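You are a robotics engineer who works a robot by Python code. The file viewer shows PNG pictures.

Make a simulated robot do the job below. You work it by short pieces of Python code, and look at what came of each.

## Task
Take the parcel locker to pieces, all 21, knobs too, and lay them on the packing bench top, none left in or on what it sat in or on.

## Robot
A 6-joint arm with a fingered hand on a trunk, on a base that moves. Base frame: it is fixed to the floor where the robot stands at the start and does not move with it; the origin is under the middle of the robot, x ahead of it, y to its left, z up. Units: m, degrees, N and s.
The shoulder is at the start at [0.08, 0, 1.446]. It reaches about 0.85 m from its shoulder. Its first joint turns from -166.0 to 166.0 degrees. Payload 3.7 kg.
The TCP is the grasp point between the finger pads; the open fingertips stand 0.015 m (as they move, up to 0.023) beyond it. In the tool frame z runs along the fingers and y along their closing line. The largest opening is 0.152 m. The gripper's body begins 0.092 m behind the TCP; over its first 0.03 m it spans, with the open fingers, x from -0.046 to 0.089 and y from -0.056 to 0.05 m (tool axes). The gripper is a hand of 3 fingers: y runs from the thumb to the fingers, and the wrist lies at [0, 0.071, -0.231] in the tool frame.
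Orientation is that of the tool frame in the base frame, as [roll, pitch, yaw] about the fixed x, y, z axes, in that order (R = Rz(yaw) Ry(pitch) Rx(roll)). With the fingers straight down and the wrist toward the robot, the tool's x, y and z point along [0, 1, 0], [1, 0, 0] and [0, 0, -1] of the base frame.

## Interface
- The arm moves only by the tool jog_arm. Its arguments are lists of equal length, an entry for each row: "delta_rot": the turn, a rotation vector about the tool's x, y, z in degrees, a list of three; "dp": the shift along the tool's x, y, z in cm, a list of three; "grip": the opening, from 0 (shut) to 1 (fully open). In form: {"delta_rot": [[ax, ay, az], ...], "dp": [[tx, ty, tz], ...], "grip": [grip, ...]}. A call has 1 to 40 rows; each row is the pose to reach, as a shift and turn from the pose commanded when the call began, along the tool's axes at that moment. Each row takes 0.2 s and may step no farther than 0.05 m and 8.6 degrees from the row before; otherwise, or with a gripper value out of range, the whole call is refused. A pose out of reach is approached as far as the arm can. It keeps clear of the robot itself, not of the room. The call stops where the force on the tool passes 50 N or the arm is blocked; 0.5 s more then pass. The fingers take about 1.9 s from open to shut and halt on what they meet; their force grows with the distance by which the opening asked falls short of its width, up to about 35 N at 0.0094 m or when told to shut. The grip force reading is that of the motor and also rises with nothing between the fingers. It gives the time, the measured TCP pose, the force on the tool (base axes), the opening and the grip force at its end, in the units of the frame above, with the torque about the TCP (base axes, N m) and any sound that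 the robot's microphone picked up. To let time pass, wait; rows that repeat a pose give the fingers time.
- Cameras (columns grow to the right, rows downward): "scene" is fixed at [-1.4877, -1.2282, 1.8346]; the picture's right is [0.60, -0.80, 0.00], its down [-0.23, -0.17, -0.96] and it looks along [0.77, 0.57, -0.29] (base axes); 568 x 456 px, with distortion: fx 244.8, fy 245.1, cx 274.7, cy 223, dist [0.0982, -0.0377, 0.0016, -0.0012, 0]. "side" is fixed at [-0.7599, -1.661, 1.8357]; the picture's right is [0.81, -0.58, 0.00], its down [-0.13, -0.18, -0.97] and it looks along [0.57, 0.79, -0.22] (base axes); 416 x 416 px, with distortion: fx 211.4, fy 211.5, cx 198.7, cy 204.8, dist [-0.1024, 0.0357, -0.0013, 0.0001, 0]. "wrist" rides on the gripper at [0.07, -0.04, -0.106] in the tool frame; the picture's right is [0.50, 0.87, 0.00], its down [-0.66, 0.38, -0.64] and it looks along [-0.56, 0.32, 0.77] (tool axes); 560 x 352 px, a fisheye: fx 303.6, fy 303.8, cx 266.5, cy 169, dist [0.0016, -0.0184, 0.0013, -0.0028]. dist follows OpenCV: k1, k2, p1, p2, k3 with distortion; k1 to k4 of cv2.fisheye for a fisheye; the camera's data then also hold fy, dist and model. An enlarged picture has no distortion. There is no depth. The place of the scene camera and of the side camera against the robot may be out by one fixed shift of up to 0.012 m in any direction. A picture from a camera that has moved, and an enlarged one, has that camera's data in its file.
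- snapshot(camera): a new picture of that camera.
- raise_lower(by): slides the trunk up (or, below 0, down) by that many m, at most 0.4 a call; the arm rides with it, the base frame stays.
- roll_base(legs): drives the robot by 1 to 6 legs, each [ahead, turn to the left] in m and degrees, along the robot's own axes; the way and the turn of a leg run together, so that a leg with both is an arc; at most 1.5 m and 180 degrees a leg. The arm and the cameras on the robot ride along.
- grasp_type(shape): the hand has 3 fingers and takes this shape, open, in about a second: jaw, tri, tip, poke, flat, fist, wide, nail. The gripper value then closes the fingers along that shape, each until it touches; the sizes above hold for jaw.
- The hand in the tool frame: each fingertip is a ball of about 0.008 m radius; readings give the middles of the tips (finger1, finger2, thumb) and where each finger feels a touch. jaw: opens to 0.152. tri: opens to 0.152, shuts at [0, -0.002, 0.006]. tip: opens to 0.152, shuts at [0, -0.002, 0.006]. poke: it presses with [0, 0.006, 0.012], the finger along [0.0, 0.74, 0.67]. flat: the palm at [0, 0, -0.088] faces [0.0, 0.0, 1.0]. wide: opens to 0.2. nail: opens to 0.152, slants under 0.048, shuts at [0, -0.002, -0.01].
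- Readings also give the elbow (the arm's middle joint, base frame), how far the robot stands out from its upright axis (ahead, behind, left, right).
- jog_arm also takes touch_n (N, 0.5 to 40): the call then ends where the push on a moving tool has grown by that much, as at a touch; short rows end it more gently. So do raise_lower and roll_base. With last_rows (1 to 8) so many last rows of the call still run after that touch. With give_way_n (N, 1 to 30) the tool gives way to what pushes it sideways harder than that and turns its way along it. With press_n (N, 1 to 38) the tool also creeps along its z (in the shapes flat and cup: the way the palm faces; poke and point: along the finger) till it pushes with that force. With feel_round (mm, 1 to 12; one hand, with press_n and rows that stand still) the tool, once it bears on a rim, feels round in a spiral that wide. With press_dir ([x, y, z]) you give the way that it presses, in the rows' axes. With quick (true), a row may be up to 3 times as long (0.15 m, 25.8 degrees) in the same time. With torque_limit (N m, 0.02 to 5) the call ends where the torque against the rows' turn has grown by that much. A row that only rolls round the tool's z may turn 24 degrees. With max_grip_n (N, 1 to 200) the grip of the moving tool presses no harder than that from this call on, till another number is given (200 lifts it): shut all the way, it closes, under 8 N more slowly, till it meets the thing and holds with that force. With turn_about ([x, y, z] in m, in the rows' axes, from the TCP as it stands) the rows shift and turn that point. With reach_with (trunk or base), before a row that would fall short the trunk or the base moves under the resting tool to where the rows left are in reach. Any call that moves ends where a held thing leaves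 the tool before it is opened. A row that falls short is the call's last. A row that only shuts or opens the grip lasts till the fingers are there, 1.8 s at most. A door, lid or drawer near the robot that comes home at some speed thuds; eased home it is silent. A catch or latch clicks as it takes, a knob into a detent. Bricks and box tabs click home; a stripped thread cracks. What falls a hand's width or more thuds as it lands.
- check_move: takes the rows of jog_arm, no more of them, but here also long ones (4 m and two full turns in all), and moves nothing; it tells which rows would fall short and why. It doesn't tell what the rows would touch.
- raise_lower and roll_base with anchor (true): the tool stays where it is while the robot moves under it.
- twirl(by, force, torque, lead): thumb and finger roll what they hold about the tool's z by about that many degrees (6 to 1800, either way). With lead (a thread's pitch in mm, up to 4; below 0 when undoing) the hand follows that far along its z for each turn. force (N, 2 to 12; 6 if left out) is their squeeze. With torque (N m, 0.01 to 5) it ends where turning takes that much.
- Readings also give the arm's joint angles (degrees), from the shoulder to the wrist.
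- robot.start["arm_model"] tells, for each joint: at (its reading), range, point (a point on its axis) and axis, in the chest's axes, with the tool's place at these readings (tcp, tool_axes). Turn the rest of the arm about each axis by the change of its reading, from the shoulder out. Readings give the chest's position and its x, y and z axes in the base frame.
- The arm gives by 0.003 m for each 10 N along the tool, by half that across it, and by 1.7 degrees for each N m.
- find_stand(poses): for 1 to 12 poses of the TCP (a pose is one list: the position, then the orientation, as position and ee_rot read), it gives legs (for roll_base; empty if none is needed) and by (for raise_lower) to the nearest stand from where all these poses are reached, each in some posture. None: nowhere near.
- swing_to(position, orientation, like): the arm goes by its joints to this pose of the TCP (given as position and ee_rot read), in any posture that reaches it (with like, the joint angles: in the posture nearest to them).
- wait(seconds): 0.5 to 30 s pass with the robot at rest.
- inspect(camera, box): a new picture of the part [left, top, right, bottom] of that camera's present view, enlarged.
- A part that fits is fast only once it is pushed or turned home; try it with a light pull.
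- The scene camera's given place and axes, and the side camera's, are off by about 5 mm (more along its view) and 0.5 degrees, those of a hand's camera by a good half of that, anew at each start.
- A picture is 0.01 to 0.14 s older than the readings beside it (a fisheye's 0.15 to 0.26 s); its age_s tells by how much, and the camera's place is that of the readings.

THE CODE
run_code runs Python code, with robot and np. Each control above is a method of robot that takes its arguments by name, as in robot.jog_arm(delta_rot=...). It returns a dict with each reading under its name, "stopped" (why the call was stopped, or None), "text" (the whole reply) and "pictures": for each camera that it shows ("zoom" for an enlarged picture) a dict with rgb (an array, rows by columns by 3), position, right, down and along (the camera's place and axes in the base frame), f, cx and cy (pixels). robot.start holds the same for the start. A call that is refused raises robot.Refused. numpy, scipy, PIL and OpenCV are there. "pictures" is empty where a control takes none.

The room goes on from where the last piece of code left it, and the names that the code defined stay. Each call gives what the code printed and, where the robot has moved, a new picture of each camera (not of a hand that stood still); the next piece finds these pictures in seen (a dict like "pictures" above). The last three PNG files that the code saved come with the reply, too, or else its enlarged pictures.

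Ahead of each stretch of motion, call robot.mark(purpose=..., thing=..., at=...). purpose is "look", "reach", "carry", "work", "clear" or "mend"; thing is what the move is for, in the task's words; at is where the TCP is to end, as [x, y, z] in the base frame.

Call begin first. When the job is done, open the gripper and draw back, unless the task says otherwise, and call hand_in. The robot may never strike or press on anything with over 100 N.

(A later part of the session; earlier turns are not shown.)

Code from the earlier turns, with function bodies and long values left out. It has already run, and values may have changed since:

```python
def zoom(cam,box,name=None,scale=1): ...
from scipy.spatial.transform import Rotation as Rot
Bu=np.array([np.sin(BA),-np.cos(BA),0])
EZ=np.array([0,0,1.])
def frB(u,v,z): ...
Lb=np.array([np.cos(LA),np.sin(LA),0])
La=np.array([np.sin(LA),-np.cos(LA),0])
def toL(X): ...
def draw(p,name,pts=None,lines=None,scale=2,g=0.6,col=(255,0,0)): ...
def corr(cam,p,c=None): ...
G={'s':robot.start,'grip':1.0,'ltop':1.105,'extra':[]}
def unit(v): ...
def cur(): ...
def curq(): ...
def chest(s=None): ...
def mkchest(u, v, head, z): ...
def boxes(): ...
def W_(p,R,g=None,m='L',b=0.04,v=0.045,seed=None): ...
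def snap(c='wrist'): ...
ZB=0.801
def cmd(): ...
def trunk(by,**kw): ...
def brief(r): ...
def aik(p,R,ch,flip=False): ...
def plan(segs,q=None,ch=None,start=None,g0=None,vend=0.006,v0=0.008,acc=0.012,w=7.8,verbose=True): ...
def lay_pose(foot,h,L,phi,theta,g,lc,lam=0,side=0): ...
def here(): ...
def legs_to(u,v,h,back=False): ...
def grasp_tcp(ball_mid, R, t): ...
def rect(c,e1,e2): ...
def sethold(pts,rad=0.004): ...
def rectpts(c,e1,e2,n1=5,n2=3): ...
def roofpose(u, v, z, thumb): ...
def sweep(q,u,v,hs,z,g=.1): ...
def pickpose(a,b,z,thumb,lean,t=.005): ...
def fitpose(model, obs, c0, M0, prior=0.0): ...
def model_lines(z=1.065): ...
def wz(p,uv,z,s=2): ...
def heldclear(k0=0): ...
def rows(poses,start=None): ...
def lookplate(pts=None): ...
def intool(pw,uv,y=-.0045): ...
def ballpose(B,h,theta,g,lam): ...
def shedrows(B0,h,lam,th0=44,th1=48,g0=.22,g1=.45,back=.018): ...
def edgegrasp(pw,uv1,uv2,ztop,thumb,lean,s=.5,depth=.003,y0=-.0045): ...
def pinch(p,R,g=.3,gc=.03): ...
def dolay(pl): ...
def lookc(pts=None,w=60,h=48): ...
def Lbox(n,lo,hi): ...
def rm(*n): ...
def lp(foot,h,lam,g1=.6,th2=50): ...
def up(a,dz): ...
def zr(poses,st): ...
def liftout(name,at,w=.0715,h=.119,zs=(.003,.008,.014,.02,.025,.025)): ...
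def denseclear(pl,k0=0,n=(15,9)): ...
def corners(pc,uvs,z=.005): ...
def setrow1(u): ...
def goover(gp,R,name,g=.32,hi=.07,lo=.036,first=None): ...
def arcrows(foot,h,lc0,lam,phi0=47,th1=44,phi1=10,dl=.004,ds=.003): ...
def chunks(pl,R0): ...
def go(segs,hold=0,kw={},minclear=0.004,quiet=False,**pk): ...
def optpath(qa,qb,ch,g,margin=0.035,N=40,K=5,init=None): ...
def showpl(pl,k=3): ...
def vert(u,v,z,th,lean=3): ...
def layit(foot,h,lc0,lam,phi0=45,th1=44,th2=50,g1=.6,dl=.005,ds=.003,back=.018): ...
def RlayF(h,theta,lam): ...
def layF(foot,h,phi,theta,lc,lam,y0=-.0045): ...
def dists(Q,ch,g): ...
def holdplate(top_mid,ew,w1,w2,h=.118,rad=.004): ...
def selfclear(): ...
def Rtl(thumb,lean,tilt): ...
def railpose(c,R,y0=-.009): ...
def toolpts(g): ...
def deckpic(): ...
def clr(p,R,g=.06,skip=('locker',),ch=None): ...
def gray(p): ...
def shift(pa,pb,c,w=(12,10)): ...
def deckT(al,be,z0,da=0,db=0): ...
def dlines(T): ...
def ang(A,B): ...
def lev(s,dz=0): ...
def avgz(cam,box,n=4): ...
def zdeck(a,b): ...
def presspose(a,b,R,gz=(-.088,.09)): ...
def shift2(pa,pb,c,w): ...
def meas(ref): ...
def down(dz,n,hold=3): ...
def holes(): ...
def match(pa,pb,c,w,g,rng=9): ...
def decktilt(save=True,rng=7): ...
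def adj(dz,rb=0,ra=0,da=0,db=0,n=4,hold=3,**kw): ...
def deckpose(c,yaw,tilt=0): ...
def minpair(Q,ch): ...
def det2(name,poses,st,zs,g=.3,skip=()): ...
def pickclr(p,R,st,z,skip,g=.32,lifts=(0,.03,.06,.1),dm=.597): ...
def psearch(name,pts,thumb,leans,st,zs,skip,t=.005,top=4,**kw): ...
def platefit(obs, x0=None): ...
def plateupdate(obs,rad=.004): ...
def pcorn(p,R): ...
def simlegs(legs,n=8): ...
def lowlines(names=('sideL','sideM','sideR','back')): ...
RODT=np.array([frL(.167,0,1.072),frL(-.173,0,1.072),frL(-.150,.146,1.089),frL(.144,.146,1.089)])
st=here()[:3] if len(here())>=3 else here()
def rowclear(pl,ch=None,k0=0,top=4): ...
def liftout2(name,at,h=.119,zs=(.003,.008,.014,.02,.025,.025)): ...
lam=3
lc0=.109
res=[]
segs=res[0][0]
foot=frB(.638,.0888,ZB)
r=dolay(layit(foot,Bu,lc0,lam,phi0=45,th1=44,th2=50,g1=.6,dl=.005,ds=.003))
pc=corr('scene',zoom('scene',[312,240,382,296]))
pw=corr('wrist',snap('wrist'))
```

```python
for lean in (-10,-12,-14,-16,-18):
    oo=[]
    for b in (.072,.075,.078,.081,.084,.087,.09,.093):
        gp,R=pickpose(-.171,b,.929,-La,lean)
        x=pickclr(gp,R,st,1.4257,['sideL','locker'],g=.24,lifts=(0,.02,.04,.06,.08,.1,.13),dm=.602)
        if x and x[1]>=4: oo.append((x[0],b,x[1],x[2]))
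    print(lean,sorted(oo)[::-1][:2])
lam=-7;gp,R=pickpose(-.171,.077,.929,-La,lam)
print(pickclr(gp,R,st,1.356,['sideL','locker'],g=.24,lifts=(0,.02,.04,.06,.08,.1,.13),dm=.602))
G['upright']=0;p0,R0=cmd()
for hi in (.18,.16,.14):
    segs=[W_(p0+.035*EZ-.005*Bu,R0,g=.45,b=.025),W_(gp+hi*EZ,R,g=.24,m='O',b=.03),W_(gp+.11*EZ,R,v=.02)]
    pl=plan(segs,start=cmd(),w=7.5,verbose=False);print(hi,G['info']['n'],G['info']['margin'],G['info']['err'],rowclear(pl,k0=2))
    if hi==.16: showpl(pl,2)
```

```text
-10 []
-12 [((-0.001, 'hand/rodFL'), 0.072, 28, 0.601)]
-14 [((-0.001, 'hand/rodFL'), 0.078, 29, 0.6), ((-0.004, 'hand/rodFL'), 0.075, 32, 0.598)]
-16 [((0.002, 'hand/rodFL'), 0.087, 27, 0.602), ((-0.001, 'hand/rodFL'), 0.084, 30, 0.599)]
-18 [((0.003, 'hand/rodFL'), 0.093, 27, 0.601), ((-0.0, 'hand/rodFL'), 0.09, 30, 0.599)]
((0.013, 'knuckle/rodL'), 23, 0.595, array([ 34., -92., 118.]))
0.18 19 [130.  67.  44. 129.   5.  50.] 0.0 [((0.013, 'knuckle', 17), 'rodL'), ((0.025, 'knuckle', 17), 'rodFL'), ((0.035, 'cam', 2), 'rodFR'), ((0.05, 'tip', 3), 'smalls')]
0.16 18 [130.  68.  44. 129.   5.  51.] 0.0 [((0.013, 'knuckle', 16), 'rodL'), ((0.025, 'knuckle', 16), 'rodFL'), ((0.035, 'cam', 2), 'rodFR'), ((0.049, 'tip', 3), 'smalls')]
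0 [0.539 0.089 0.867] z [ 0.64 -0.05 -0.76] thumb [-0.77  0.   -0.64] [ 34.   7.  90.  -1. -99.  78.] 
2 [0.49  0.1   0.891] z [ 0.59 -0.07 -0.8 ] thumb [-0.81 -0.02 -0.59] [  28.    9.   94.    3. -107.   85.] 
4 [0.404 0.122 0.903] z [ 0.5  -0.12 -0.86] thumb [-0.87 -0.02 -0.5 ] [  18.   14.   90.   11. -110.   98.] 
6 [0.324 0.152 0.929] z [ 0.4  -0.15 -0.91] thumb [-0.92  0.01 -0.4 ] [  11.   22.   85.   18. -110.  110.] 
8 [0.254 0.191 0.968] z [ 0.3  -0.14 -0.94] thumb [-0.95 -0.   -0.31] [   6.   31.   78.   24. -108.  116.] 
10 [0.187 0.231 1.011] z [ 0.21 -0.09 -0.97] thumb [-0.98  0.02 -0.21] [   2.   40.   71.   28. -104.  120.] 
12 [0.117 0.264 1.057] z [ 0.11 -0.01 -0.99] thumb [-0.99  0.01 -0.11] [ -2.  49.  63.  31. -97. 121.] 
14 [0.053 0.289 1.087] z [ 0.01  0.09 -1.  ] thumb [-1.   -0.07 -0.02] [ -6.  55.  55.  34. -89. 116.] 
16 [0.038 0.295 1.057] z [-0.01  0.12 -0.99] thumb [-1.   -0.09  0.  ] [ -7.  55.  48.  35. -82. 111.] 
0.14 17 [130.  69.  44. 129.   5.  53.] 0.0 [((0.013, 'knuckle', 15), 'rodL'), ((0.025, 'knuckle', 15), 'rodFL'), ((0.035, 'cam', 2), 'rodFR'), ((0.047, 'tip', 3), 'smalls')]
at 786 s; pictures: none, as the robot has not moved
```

```python
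segs=[W_(p0+.035*EZ-.005*Bu,R0,g=.45,b=.025),W_(gp+.16*EZ,R,g=.24,m='O',b=.03),W_(gp+.11*EZ,R,v=.02)]
robot.mark(purpose='reach',thing='lower left side panel',at=[float(x) for x in gp])
r=go(segs,hold=0,w=7.5,quiet=True,minclear=-.01);brief(r)
assert r['stopped'] is None and np.linalg.norm(r['force'])<2.5
r=trunk(-.07);brief(r);print(chest()[0],curq().round())
pw=corr('wrist',snap('wrist'));draw(pw,'w.png',lines=lowlines(['sideL','back']),pts=RODT)
pz=corr('scene',zoom('scene',[295,208,345,248]));draw(pz,'b.png',pts=RODT)
```

```text
None 790.2 L [-0.1673  0.0781  1.0458] F [ 0.2097  0.7785 -0.2   ] M [ 0.0198 -0.0362  0.02  ] w 0.038 0.0 []
{'stopped': None, 'time': 791.6, 'position': [0.811, -0.0777, 0.9753], 'force': [0.4, 0.7, 0.0], 'moment': [0.0, -0.01, -0.02], 'width': 0.038, 'finger_force': 0.1, 'joint angles': [-6.8, 55.1, 0.0, 45.7, 34.7, -79.7, 109.3]} L [-0.1683  0.078   0.9753] B [0.037  0.2961 0.9753] chest z 1.3577
   stops so far : 1
None 791.6 L [-0.1683  0.078   0.9753] F [-0.7785  0.2097  0.    ] M [ 0.0097  0.0025 -0.02  ] w 0.038 0.1 []
[ 0.1253 -0.2089  1.3577] [ -7.  55.  46.  35. -80. 109.]
at 792 s; pictures: scene, wrist, side, w.png, b.png
```

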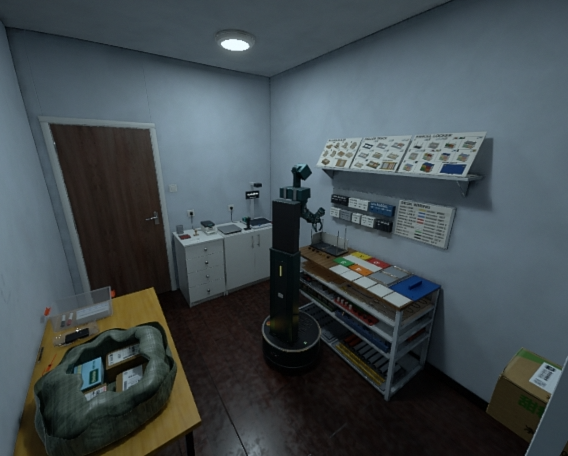

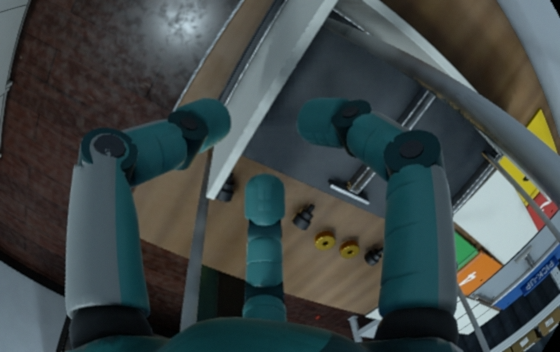

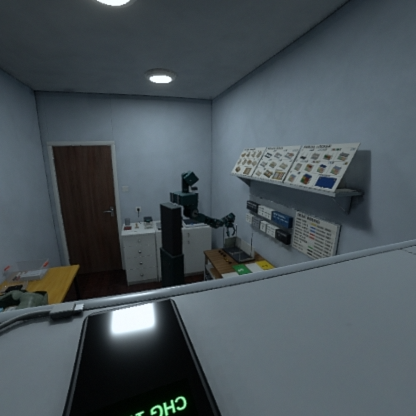

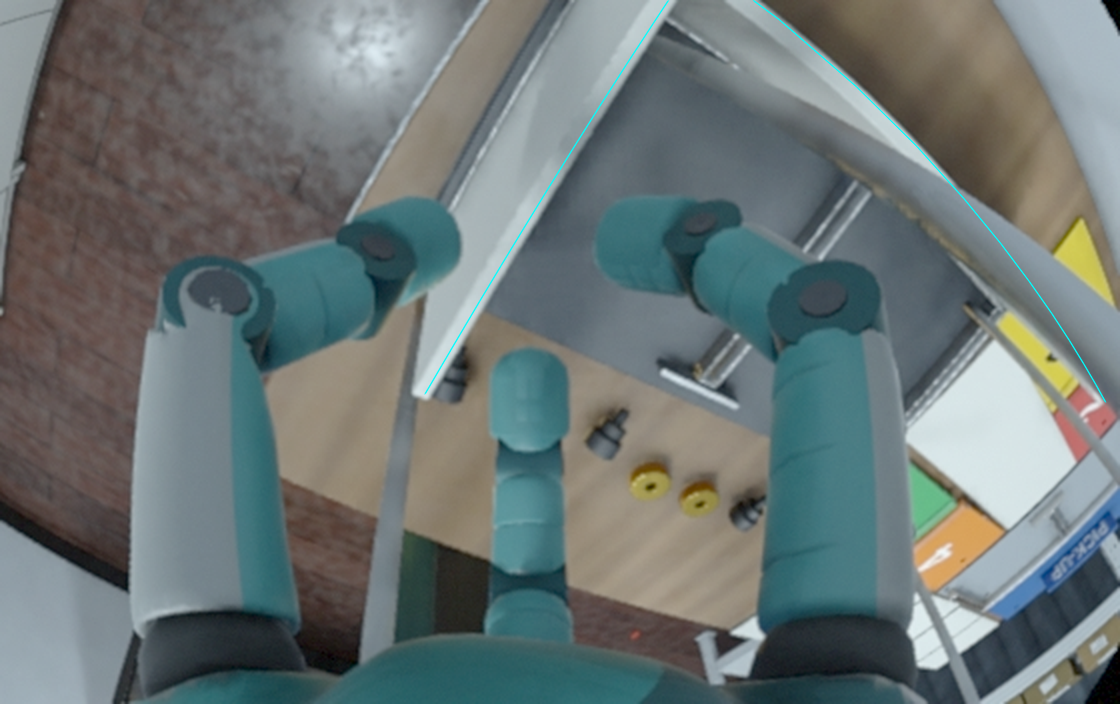

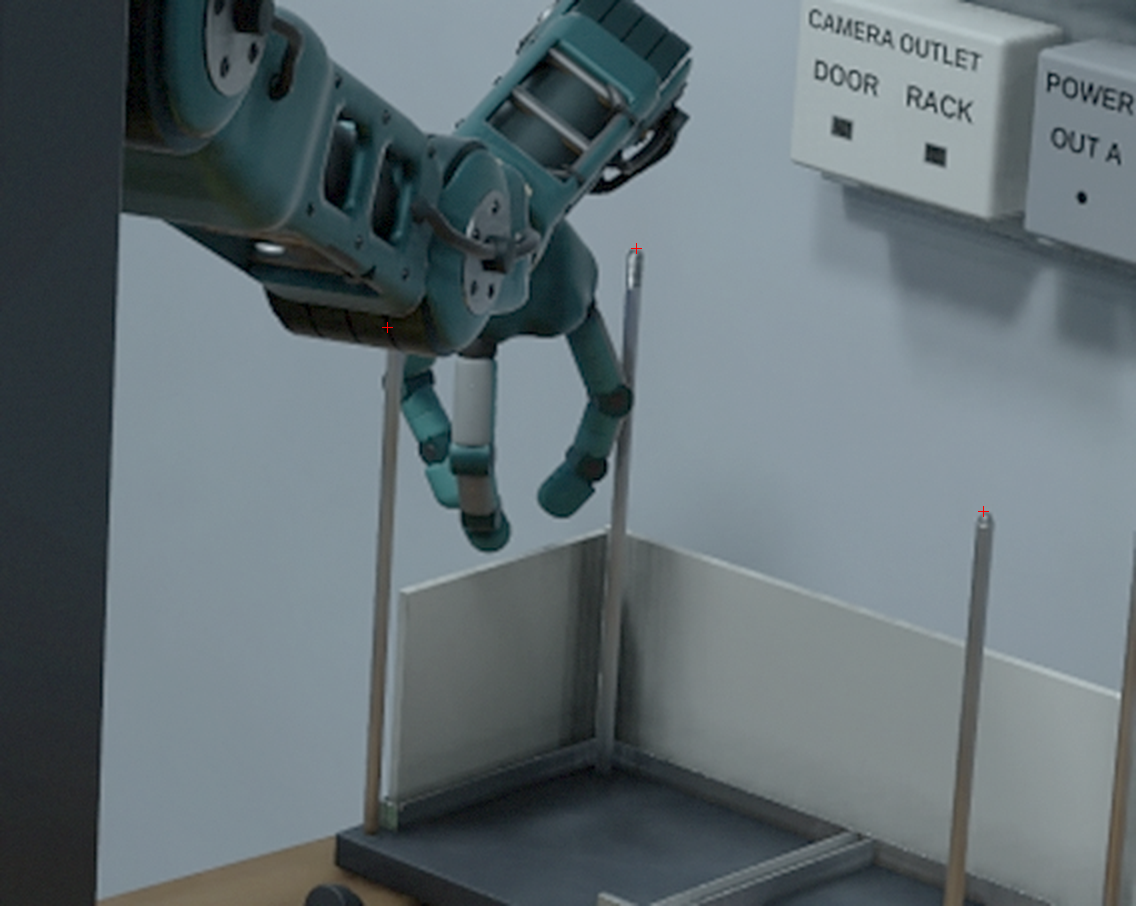

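```python
p,R=edgegrasp(pw,(421,396),(663,8),.9383,-La,lam,s=.5,depth=.007)
A,B,m=G['edge'];L_=np.linalg.norm(B-A);s=(.077-toL(A)[1])/L_
p,R=edgegrasp(pw,(421,396),(663,8),.9383,-La,lam,s=s,depth=.007)
A,B,m=G['edge'];G['edge']=(A,A+unit(B-A)*.1428,m)
x=pickclr(p,R,st,1.3577,['sideL','locker'],g=.24,lifts=(0,.015,.03,.045,.06,.08,.1,.13),dm=.61);print(toL(p),x)
assert x[0][0]>.009
r=pinch(p,R,g=.24,gc=0.0);print(chest()[0])
pw2=corr('wrist',snap('wrist'));draw(pw2,'w.png',lines=[list(G['edge'][:2])])
```

```text
ends [-0.1716  0.0118  0.9383] [-0.1709  0.1487  0.9383] len 0.13691197946198327 yaw off -0.3027858852289143
ends [-0.1716  0.0118  0.9383] [-0.1709  0.1487  0.9383] len 0.13691197946198327 yaw off -0.3027858852289143
[-0.1668  0.0764  0.9313] ((0.013, 'knuckle/rodL'), 24, 0.596, array([ 34., -91., 118.]))
None 793.8 L [-0.1656  0.0757  0.9309] F [-0.4883  0.2856 -1.    ] M [-0.029  -0.0076 -0.04  ] w 0.038 0.0 []
None 795.9 L [-0.1658  0.076   0.9305] F [ 0.1428  0.2441 -0.4   ] M [-0.0362 -0.0198  0.02  ] w 0.009 34.7 []
[[0.005, 0.0025, 0.0032], [-0.0045, 0.0029, 0.0048], [0.0001, -0.0133, 0.0049]] [None, None, [-0.0004, -0.0079, 0.0051]]
[ 0.1256 -0.2088  1.3577]
at 796 s; pictures: scene, wrist, side, w.png
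```

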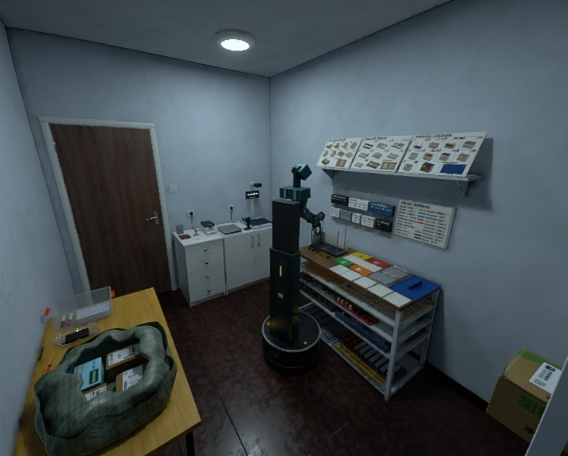

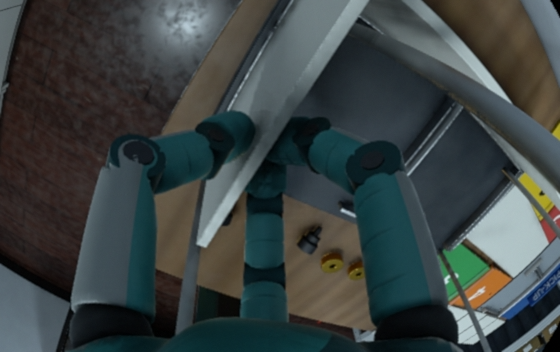

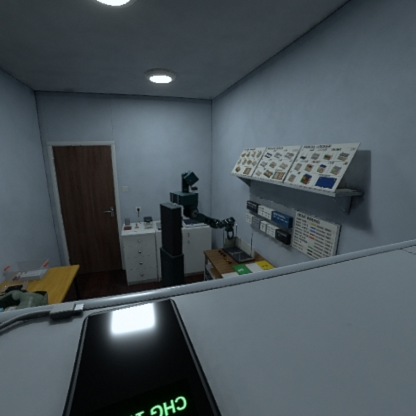

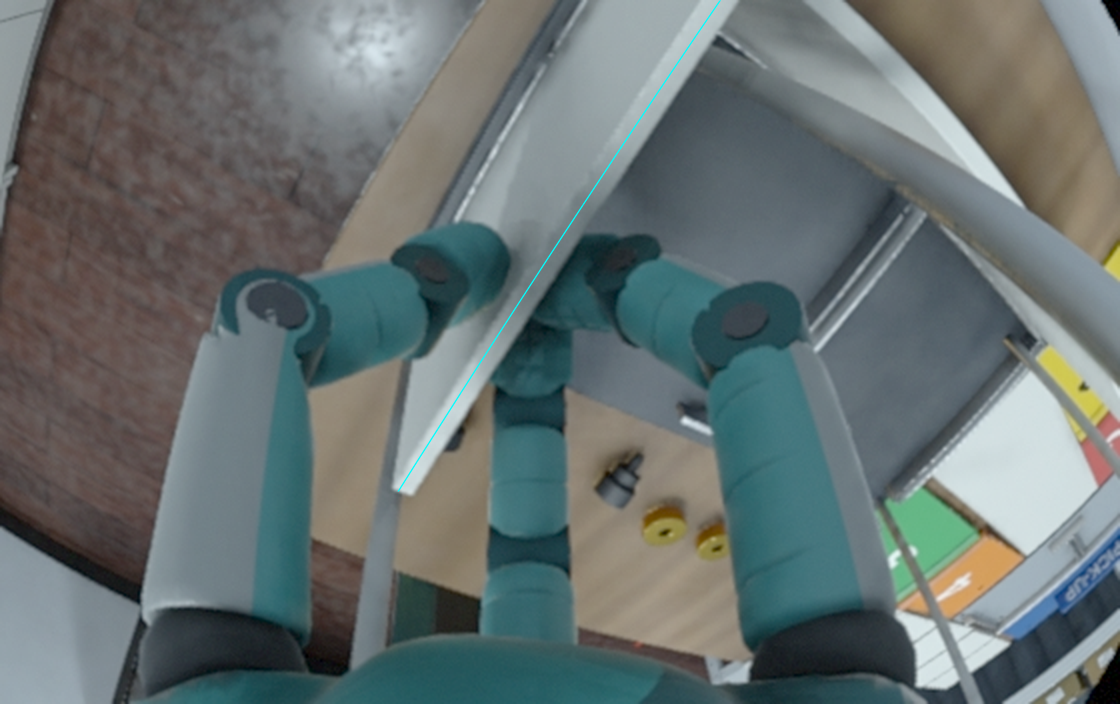

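```python
rm('sideL');bn=[b[0] for b in boxes()]+['column']
A,B,m=G['edge'];P_,R_=cur();e=unit(B-A);c=P_+R_@np.array([0,-.0045,.005]);m=A+e*((c-A)@e);w1=np.linalg.norm(m-A);w2=np.linalg.norm(B-m)
m=m+R_[:,1]*(-.005-(m-P_)@R_[:,1]);holdplate(m+.001*EZ,e,w1,w2,.119,.002);print(w1,w2)
lc0=.1095;foot=frB(.511,.0035+w1,ZB)
pT,RT=lay_pose(foot,Bu,.12,45,45,.079,lc0,lam);print(pcorn(pT,RT))
for cz in (1.41,1.43,1.45): print(cz,clr(pT,RT,ch=mkchest(*st,cz)),aik(pT,RT,mkchest(*st,cz)))
robot.mark(purpose='carry',thing='lower left side panel',at=[float(x) for x in pT])
r=trunk(.085,touch_n=6);brief(r);print(r['fingertips'],r.get('touch'))
pz,pw=lookc([frB(*c) for c in pcorn(*cur())])
```

```text
0.06477807524388693 0.07802192475611304
[array([0.4239, 0.0033, 0.8892]), array([0.5084, 0.0037, 0.8055]), array([0.4239, 0.1461, 0.8899]), array([0.5085, 0.1465, 0.8062])]
1.41 (['held/row1 0.001', 'held/bench 0.002', 'held/row2 0.005'], array([  11.,   -4.,  109.,   -6., -100.,   93.])) (array([ 11.0803,  -4.0964, 108.5845,  -5.6241, -99.8694,  93.0253]), np.float64(0.41372640192686017))
1.43 (['held/row1 0.001', 'held/bench 0.002', 'held/row2 0.005'], array([ 11.,  -4., 105.,  -6., -96.,  93.])) (array([ 11.0803,  -4.3713, 104.5132,  -5.5667, -95.5438,  93.4527]), np.float64(0.4289763411215375))
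1.45 (['held/row1 0.001', 'held/bench 0.002', 'held/row2 0.005'], array([ 11.,  -4., 100.,  -6., -91.,  94.])) (array([ 11.0803,  -4.393 , 100.1938,  -5.5419, -91.2231,  93.8733]), np.float64(0.444603044110921))
{'stopped': None, 'time': 801.8, 'position': [0.8078, -0.0801, 1.0168], 'force': [0.8, -0.8, -0.4], 'moment': [0.02, 0.02, -0.02], 'width': 0.0093, 'finger_force': 34.8, 'joint angles': [-6.5, 54.7, 0.0, 37.5, 36.4, -73.0, 104.2]} L [-0.1652  0.0755  1.0168] B [0.0404 0.2939 1.0168] chest z 1.4381
   touch : [None, None, [-0.0002, -0.0078, 0.0043]]
   stops so far : 1
None 801.8 L [-0.1652  0.0755  1.0168] F [ 0.5713  0.9765 -0.4   ] M [-0.0244  0.0143 -0.02  ] w 0.0093 34.8 []
[[0.005, 0.0025, 0.0032], [-0.0045, 0.0029, 0.0048], [0.0001, -0.0133, 0.0049]] [None, None, [-0.0002, -0.0078, 0.0043]]
at 802 s; pictures: scene, wrist, side, b.png, w.png
```

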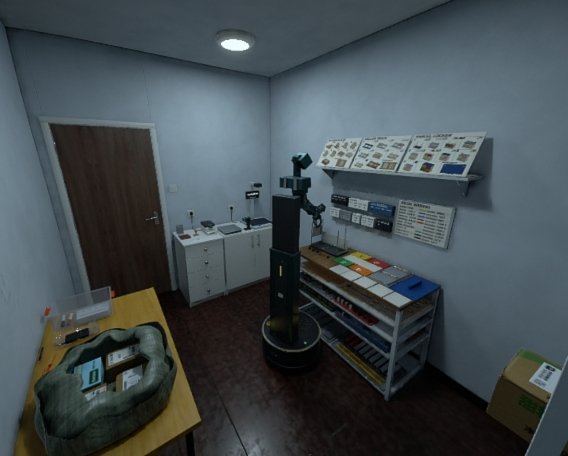

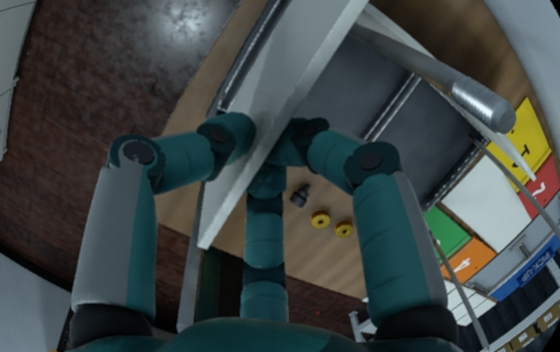

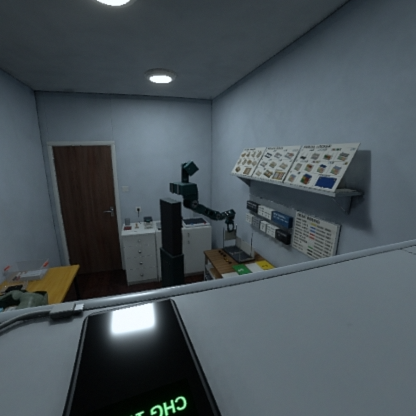

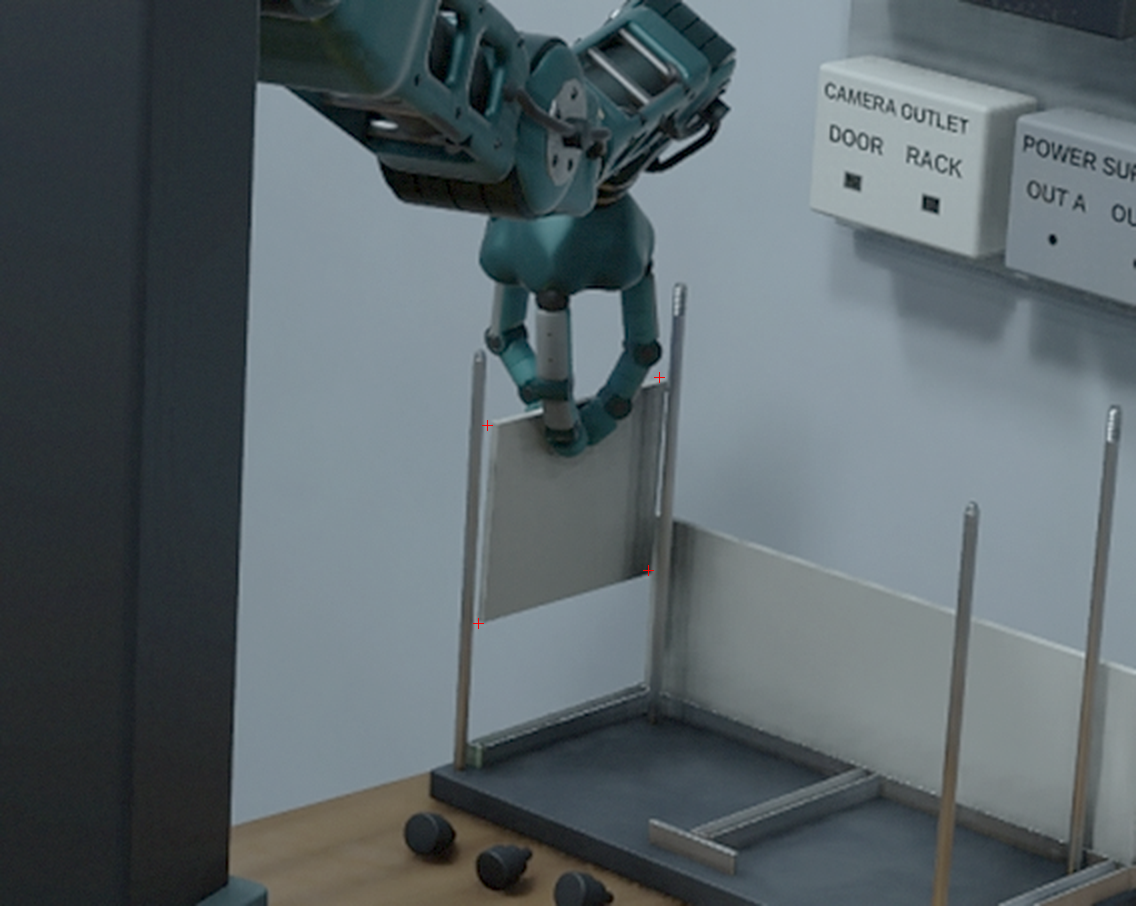

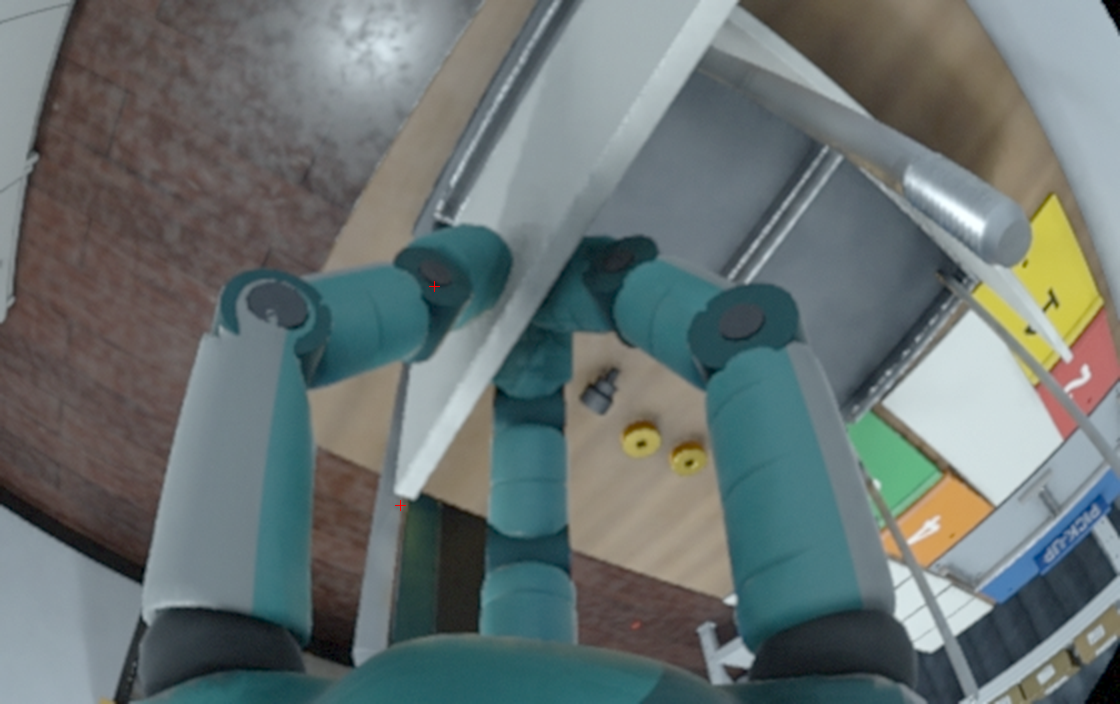

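```python
G['upright']=.3;p0,R0=cmd();Pc=[frB(*c) for c in pcorn(p0,R0)];piv=Pc[2].copy();print([toL(x) for x in Pc])
def swung(deg,fw,up_,rt=0):
    Rz=Rot.from_rotvec(np.radians(deg)*EZ).as_matrix();d=Rz@(-Lb)
    return piv+Rz@(p0-piv)+fw*d+up_*EZ+rt*La,Rz@R0
res=[]
for deg,fw1,fw2,rt1 in ((10,.004,.05,-.001),(14,.006,.05,-.002),(18,.008,.05,-.002)):
    a1,R1=swung(deg,fw1,.008,rt1);a2,R2=swung(deg,fw2,.015,.008)
    sg=W_(pT+.018*EZ-.003*Bu,RT,m='O',v=.036);sg['mg']=.04
    segs=[W_(a1,R1,b=.008,v=.015),W_(a2,R2,b=.02,v=.025),sg]
    pl=plan(segs,start=cmd(),w=7.5,verbose=False);print(deg,G['info']['n'],G['info']['margin'],G['info']['err'],rowclear(pl,k0=0,top=6),'\n   ',denseclear([(p0,R0,0)]+pl,0,n=(41,13)));res.append((segs,pl,G['QR']))
G['QR']=res[1][2];showpl(res[1][1],2)
```

```text
[array([-0.1706,  0.0113,  1.0256]), array([-0.1706,  0.0113,  0.9066]), array([-0.1696,  0.1542,  1.0256]), array([-0.1696,  0.1542,  0.9066])]
10 24 [148.  62.  34. 123.   6.  60.] 0.0 [((0.003, 'knuckle', 7), 'rodFL'), ((0.006, 'held', 0), 'back'), ((0.009, 'held', 4), 'rodL'), ((0.015, 'held', 22), 'row2'), ((0.016, 'held', 22), 'row1'), ((0.021, 'held', 22), 'bench')] 
    [('bench', 0.023), ('locker', 0.041), ('smalls', 0.041), ('back', 0.008), ('row2', 0.018), ('rodFR', 0.041), ('rodFL', 0.007), ('rodL', 0.011), ('row1', 0.02)]
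14 26 [149.  62.  33. 121.   5.  64.] 0.0 [((0.003, 'knuckle', 9), 'rodFL'), ((0.006, 'held', 0), 'back'), ((0.009, 'held', 6), 'rodL'), ((0.015, 'held', 24), 'row2'), ((0.016, 'held', 24), 'row1'), ((0.021, 'held', 24), 'bench')] 
    [('bench', 0.023), ('locker', 0.042), ('smalls', 0.041), ('back', 0.008), ('row2', 0.018), ('rodFR', 0.042), ('rodFL', 0.007), ('rodL', 0.011), ('row1', 0.02)]
18 27 [149.  62.  29. 121.   5.  64.] 0.0 [((0.006, 'held', 0), 'back'), ((0.006, 'held', 0), 'rodFL'), ((0.008, 'held', 7), 'rodL'), ((0.015, 'held', 25), 'row2'), ((0.016, 'held', 25), 'row1'), ((0.021, 'held', 25), 'bench')] 
    [('bench', 0.023), ('locker', 0.041), ('smalls', 0.041), ('back', 0.008), ('row2', 0.018), ('rodFR', 0.042), ('rodFL', 0.007), ('rodL', 0.01), ('row1', 0.02)]
0 [0.043 0.294 1.018] z [-0.02  0.12 -0.99] thumb [-0.99 -0.12  0.01] [ -6.  55.  38.  37. -75. 102.] tilt 0
2 [0.049 0.294 1.021] z [-0.03  0.11 -0.99] thumb [-0.98 -0.2   0.01] [ -5.  56.  37.  38. -78.  97.] tilt 0
4 [0.056 0.293 1.023] z [-0.04  0.11 -0.99] thumb [-0.96 -0.29  0.01] [ -4.  57.  35.  40. -81.  92.] tilt 0
6 [0.062 0.287 1.026] z [-0.04  0.11 -0.99] thumb [-0.95 -0.32  0.01] [ -4.  54.  40.  40. -85.  92.] tilt 0
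8 [0.071 0.272 1.028] z [-0.04  0.11 -0.99] thumb [-0.95 -0.32  0.01] [ -3.  49.  52.  40. -91.  96.] tilt 0
10 [0.088 0.253 1.032] z [-0.04  0.11 -0.99] thumb [-0.95 -0.33  0.01] [ -2.  44.  64.  40. -96. 100.] tilt 0
12 [0.148 0.232 1.03 ] z [-0.04  0.1  -0.99] thumb [-0.95 -0.32  0.01] [   3.   36.   78.   42. -105.  100.] tilt 0
14 [0.207 0.201 1.012] z [-0.02  0.12 -0.99] thumb [-0.98 -0.18  0.  ] [   9.   25.   93.   42. -106.  105.] tilt 0
16 [0.263 0.162 0.996] z [ 0.02  0.11 -0.99] thumb [-1.   -0.04 -0.02] [  15.   16.  105.   41. -108.  108.] tilt 2
18 [0.31  0.134 0.98 ] z [ 0.2   0.11 -0.97] thumb [-0.98  0.04 -0.2 ] [  15.   11.  111.   29. -109.  107.] tilt 12
20 [0.349 0.114 0.965] z [ 0.39  0.11 -0.91] thumb [-0.92  0.06 -0.39] [  13.    6.  113.   17. -110.  104.] tilt 23
22 [0.39  0.092 0.941] z [ 0.57  0.1  -0.82] thumb [-0.82  0.06 -0.57] [  11.    2.  112.    4. -106.  100.] tilt 35
24 [0.424 0.072 0.911] z [ 0.68  0.12 -0.72] thumb [-0.73  0.01 -0.69] [ 11.  -3. 107.  -4. -99.  95.] tilt 44
at 802 s; pictures: none, as the robot has not moved
```

```python
res=[]
for deg,fw1,up1,fw2,up2,rt2 in ((16,.012,.03,.045,.045,.02),(18,.014,.02,.045,.035,.025),(20,.016,.02,.045,.03,.03),(18,.014,.04,.04,.05,.025)):
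    a1,R1=swung(deg,fw1,up1,-.002);a2,R2=swung(deg,fw2,up2,rt2)
    sg=W_(pT+.018*EZ-.003*Bu,RT,m='O',v=.036);sg['mg']=.04
    segs=[W_(a1,R1,b=.012,v=.018),W_(a2,R2,b=.02,v=.025),sg]
    pl=plan(segs,start=cmd(),w=7.5,verbose=False);print(deg,G['info']['n'],G['info']['margin'],G['info']['err'],rowclear(pl,k0=1,top=6),'\n   ',denseclear([(p0,R0,0)]+pl,0,n=(41,13)));res.append((segs,pl,G['QR']))
```

```text
16 24 [148.  62.  34. 121.   5.  63.] 0.0 [((0.007, 'held', 5), 'rodL'), ((0.009, 'held', 1), 'back'), ((0.011, 'held', 1), 'rodFL'), ((0.015, 'held', 22), 'row2'), ((0.016, 'held', 22), 'row1'), ((0.021, 'held', 22), 'bench')] 
    [('bench', 0.023), ('locker', 0.042), ('smalls', 0.041), ('back', 0.008), ('row2', 0.018), ('rodFR', 0.041), ('rodFL', 0.007), ('rodL', 0.008), ('row1', 0.02)]
18 25 [148.  62.  34. 121.   5.  63.] 0.0 [((0.006, 'held', 6), 'rodL'), ((0.009, 'held', 1), 'back'), ((0.011, 'held', 1), 'rodFL'), ((0.015, 'held', 23), 'row2'), ((0.016, 'held', 23), 'row1'), ((0.021, 'held', 23), 'bench')] 
    [('bench', 0.023), ('locker', 0.041), ('smalls', 0.041), ('back', 0.008), ('row2', 0.018), ('rodFR', 0.042), ('rodFL', 0.007), ('rodL', 0.008), ('row1', 0.02)]
20 25 [148.  62.  34. 121.   5.  64.] 0.0 [((0.006, 'held', 6), 'rodL'), ((0.009, 'held', 1), 'back'), ((0.011, 'held', 1), 'rodFL'), ((0.015, 'held', 23), 'row2'), ((0.016, 'held', 23), 'row1'), ((0.021, 'held', 23), 'bench')] 
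    [('bench', 0.023), ('locker', 0.041), ('smalls', 0.041), ('back', 0.008), ('row2', 0.018), ('rodFR', 0.042), ('rodFL', 0.007), ('rodL', 0.007), ('row1', 0.02)]
18 24 [149.  62.  34. 121.   5.  63.] 0.0 [((0.005, 'held', 5), 'rodL'), ((0.009, 'held', 1), 'back'), ((0.011, 'held', 1), 'rodFL'), ((0.015, 'held', 22), 'row2'), ((0.016, 'held', 22), 'row1'), ((0.021, 'held', 22), 'bench')] 
    [('bench', 0.023), ('locker', 0.042), ('smalls', 0.041), ('back', 0.008), ('row2', 0.018), ('rodFR', 0.042), ('rodFL', 0.007), ('rodL', 0.007), ('row1', 0.02)]
at 802 s; pictures: none, as the robot has not moved
```

```python
res=[]
for deg,fw1,up1,rt1,fw2,up2,rt2 in ((16,.022,.035,-.003,.06,.05,.02),(18,.025,.035,-.003,.06,.05,.022),(20,.025,.03,-.004,.06,.045,.022),(18,.03,.045,-.002,.065,.055,.025)):
    a1,R1=swung(deg,fw1,up1,rt1);a2,R2=swung(deg,fw2,up2,rt2)
    sg=W_(pT+.018*EZ-.003*Bu,RT,m='O',v=.036);sg['mg']=.04
    segs=[W_(a1,R1,b=.012,v=.018),W_(a2,R2,b=.02,v=.025),sg]
    pl=plan(segs,start=cmd(),w=7.5,verbose=False);print(deg,G['info']['n'],G['info']['margin'],G['info']['err'],rowclear(pl,k0=2,top=6),'\n   ',denseclear([(p0,R0,0)]+pl,0,n=(41,13)));res.append((segs,pl,G['QR']))
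```

```text
16 24 [148.  62.  34. 121.   5.  63.] 0.0 [((0.011, 'held', 3), 'rodL'), ((0.015, 'held', 22), 'row2'), ((0.016, 'held', 2), 'back'), ((0.016, 'held', 22), 'row1'), ((0.018, 'held', 2), 'rodFL'), ((0.021, 'held', 22), 'bench')] 
    [('bench', 0.023), ('locker', 0.042), ('smalls', 0.041), ('back', 0.008), ('row2', 0.018), ('rodFR', 0.042), ('rodFL', 0.006), ('rodL', 0.013), ('row1', 0.02)]
18 24 [148.  62.  34. 121.   5.  63.] 0.0 [((0.011, 'held', 2), 'rodL'), ((0.015, 'held', 22), 'row2'), ((0.016, 'held', 2), 'back'), ((0.016, 'held', 22), 'row1'), ((0.019, 'held', 2), 'rodFL'), ((0.021, 'held', 22), 'bench')] 
    [('bench', 0.023), ('locker', 0.042), ('smalls', 0.041), ('back', 0.008), ('row2', 0.018), ('rodFR', 0.042), ('rodFL', 0.006), ('rodL', 0.013), ('row1', 0.02)]
20 25 [148.  62.  34. 120.   5.  64.] 0.0 [((0.011, 'held', 2), 'rodL'), ((0.014, 'held', 2), 'back'), ((0.015, 'held', 23), 'row2'), ((0.016, 'held', 23), 'row1'), ((0.018, 'held', 2), 'rodFL'), ((0.021, 'held', 23), 'bench')] 
    [('bench', 0.023), ('locker', 0.042), ('smalls', 0.041), ('back', 0.008), ('row2', 0.018), ('rodFR', 0.042), ('rodFL', 0.006), ('rodL', 0.013), ('row1', 0.02)]
18 24 [148.  62.  34. 121.   5.  63.] 0.0 [((0.01, 'held', 2), 'rodL'), ((0.015, 'held', 22), 'row2'), ((0.016, 'held', 22), 'row1'), ((0.017, 'held', 2), 'back'), ((0.019, 'held', 2), 'rodFL'), ((0.021, 'held', 22), 'bench')] 
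    [('bench', 0.023), ('locker', 0.042), ('smalls', 0.041), ('back', 0.008), ('row2', 0.018), ('rodFR', 0.042), ('rodFL', 0.006), ('rodL', 0.012), ('row1', 0.02)]
at 802 s; pictures: none, as the robot has not moved
```

```python
segs=res[1][0]
r=go(segs,quiet=True,w=7.5,hold=1);brief(r);print(r.get('touch'),r['fingertips'])
pc=pcorn(*cur());print(pc)
pz,pw=lookc([frB(*c) for c in pc])
```

```text
None 806.9 L [ 0.2024 -0.1846  0.9062] F [ 1.0388  0.3754 -1.1   ] M [-0.0438  0.0092  0.01  ] w 0.0093 35.0 []
[None, None, [-0.0006, -0.0086, 0.0048]] [[0.005, 0.0025, 0.0032], [-0.0045, 0.0029, 0.0048], [0.0001, -0.0133, 0.0049]]
[array([0.4196, 0.0032, 0.9086]), array([0.5038, 0.0033, 0.8246]), array([0.4201, 0.146 , 0.9092]), array([0.5043, 0.146 , 0.8252])]
at 807 s; pictures: scene, wrist, side, b.png, w.png
```

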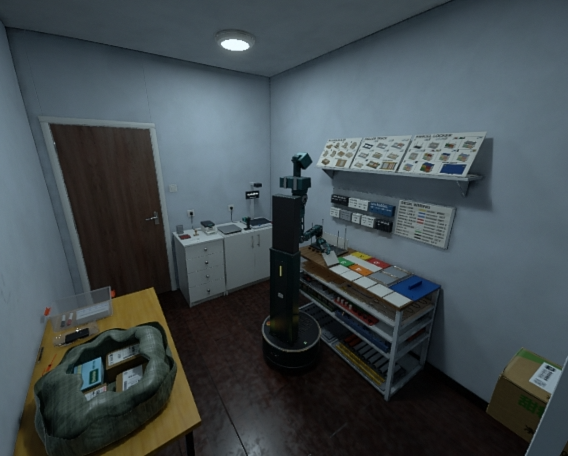

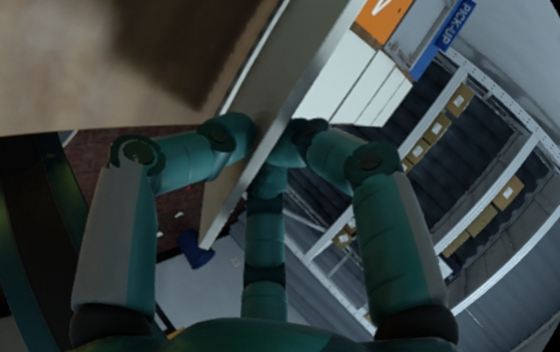

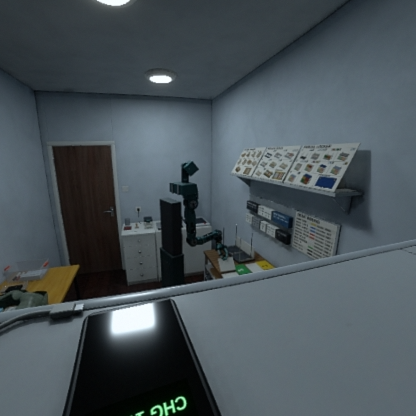

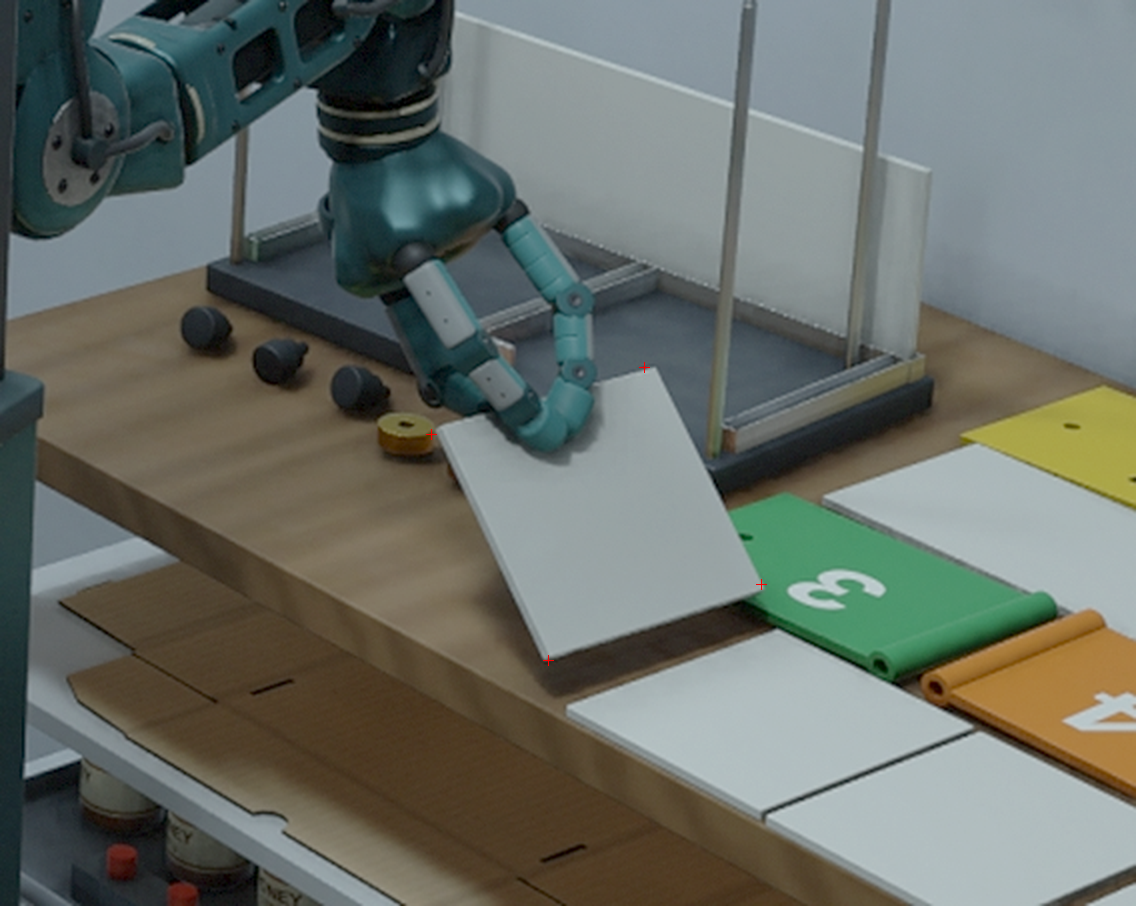

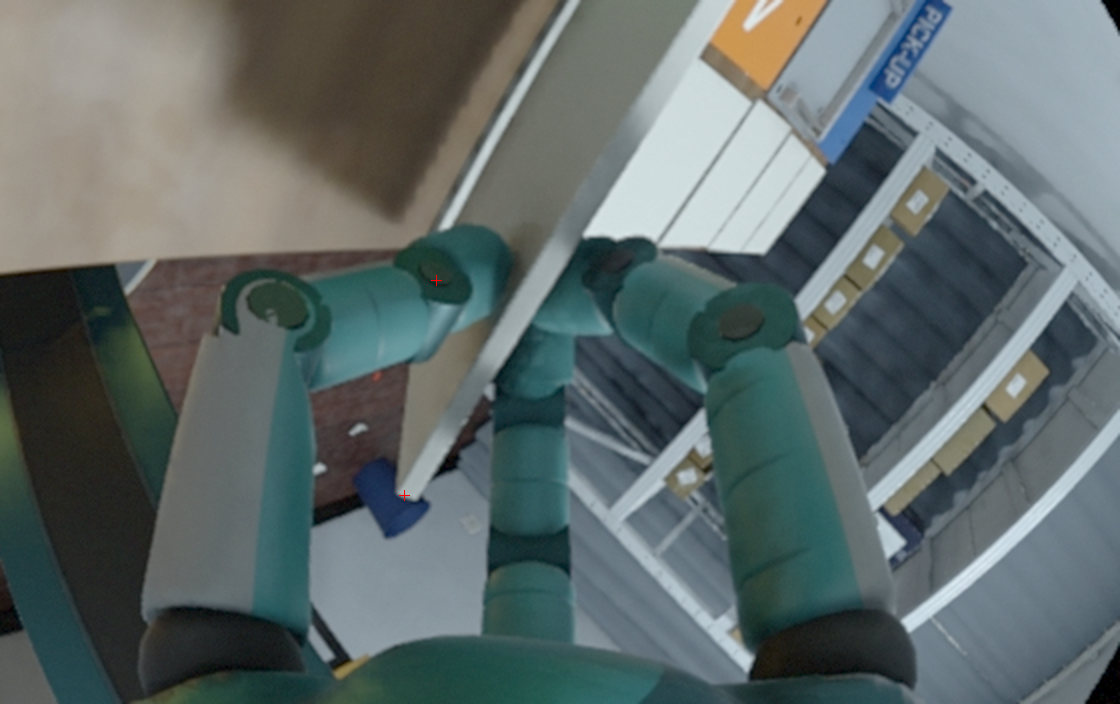

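```python
foot=frB(.511,.002+w1,ZB)
pl=layit(foot,Bu,lc0,lam,phi0=45,th1=44,th2=50,g1=.6,dl=.005,ds=.003)
hd=G['held'];G['held']=None
for x in pl[::4]+[pl[-1]]: print(clr(x[0],x[1],g=x[2],skip=('bench',)))
G['held']=hd
r=dolay(pl)
pc=corr('scene',zoom('scene',[300,232,370,288]));draw(pc,'b.png')
pw=corr('wrist',snap('wrist'));draw(pw,'w.png')
```

```text
(['upper/column 0.073', 'knuckle/smalls 0.092', 'tip/row1 0.104'], array([ 11.,  -4., 105.,  -6., -96.,  94.]))
(['upper/column 0.073', 'knuckle/smalls 0.077', 'tip/row2 0.093'], array([ 10.,  -4., 102.,  -6., -93.,  95.]))
(['cage/smalls 0.058', 'tip/row2 0.071', 'upper/column 0.076'], array([  6.,  -3.,  93.,  -7., -86., 100.]))
(['cage/smalls 0.058', 'tip/row2 0.063', 'upper/column 0.075'], array([  9.,  -4.,  94.,  -4., -85.,  97.]))
(['tip/smalls 0.061', 'tip/row2 0.065', 'upper/column 0.073'], array([ 11.,  -4.,  97.,  -1., -88.,  95.]))
(['tip/smalls 0.061', 'tip/row2 0.065', 'upper/column 0.073'], array([ 11.,  -4.,  97.,  -1., -88.,  95.]))
None 811.0 L [ 0.1856 -0.1853  0.8543] F [-0.0507  0.1935 -0.5   ] M [-0.0025  0.0097 -0.02  ] w 0.0916 0.1 []
None [0.375  0.0664 0.814 ]
at 811 s; pictures: scene, wrist, side, b.png, w.png
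```

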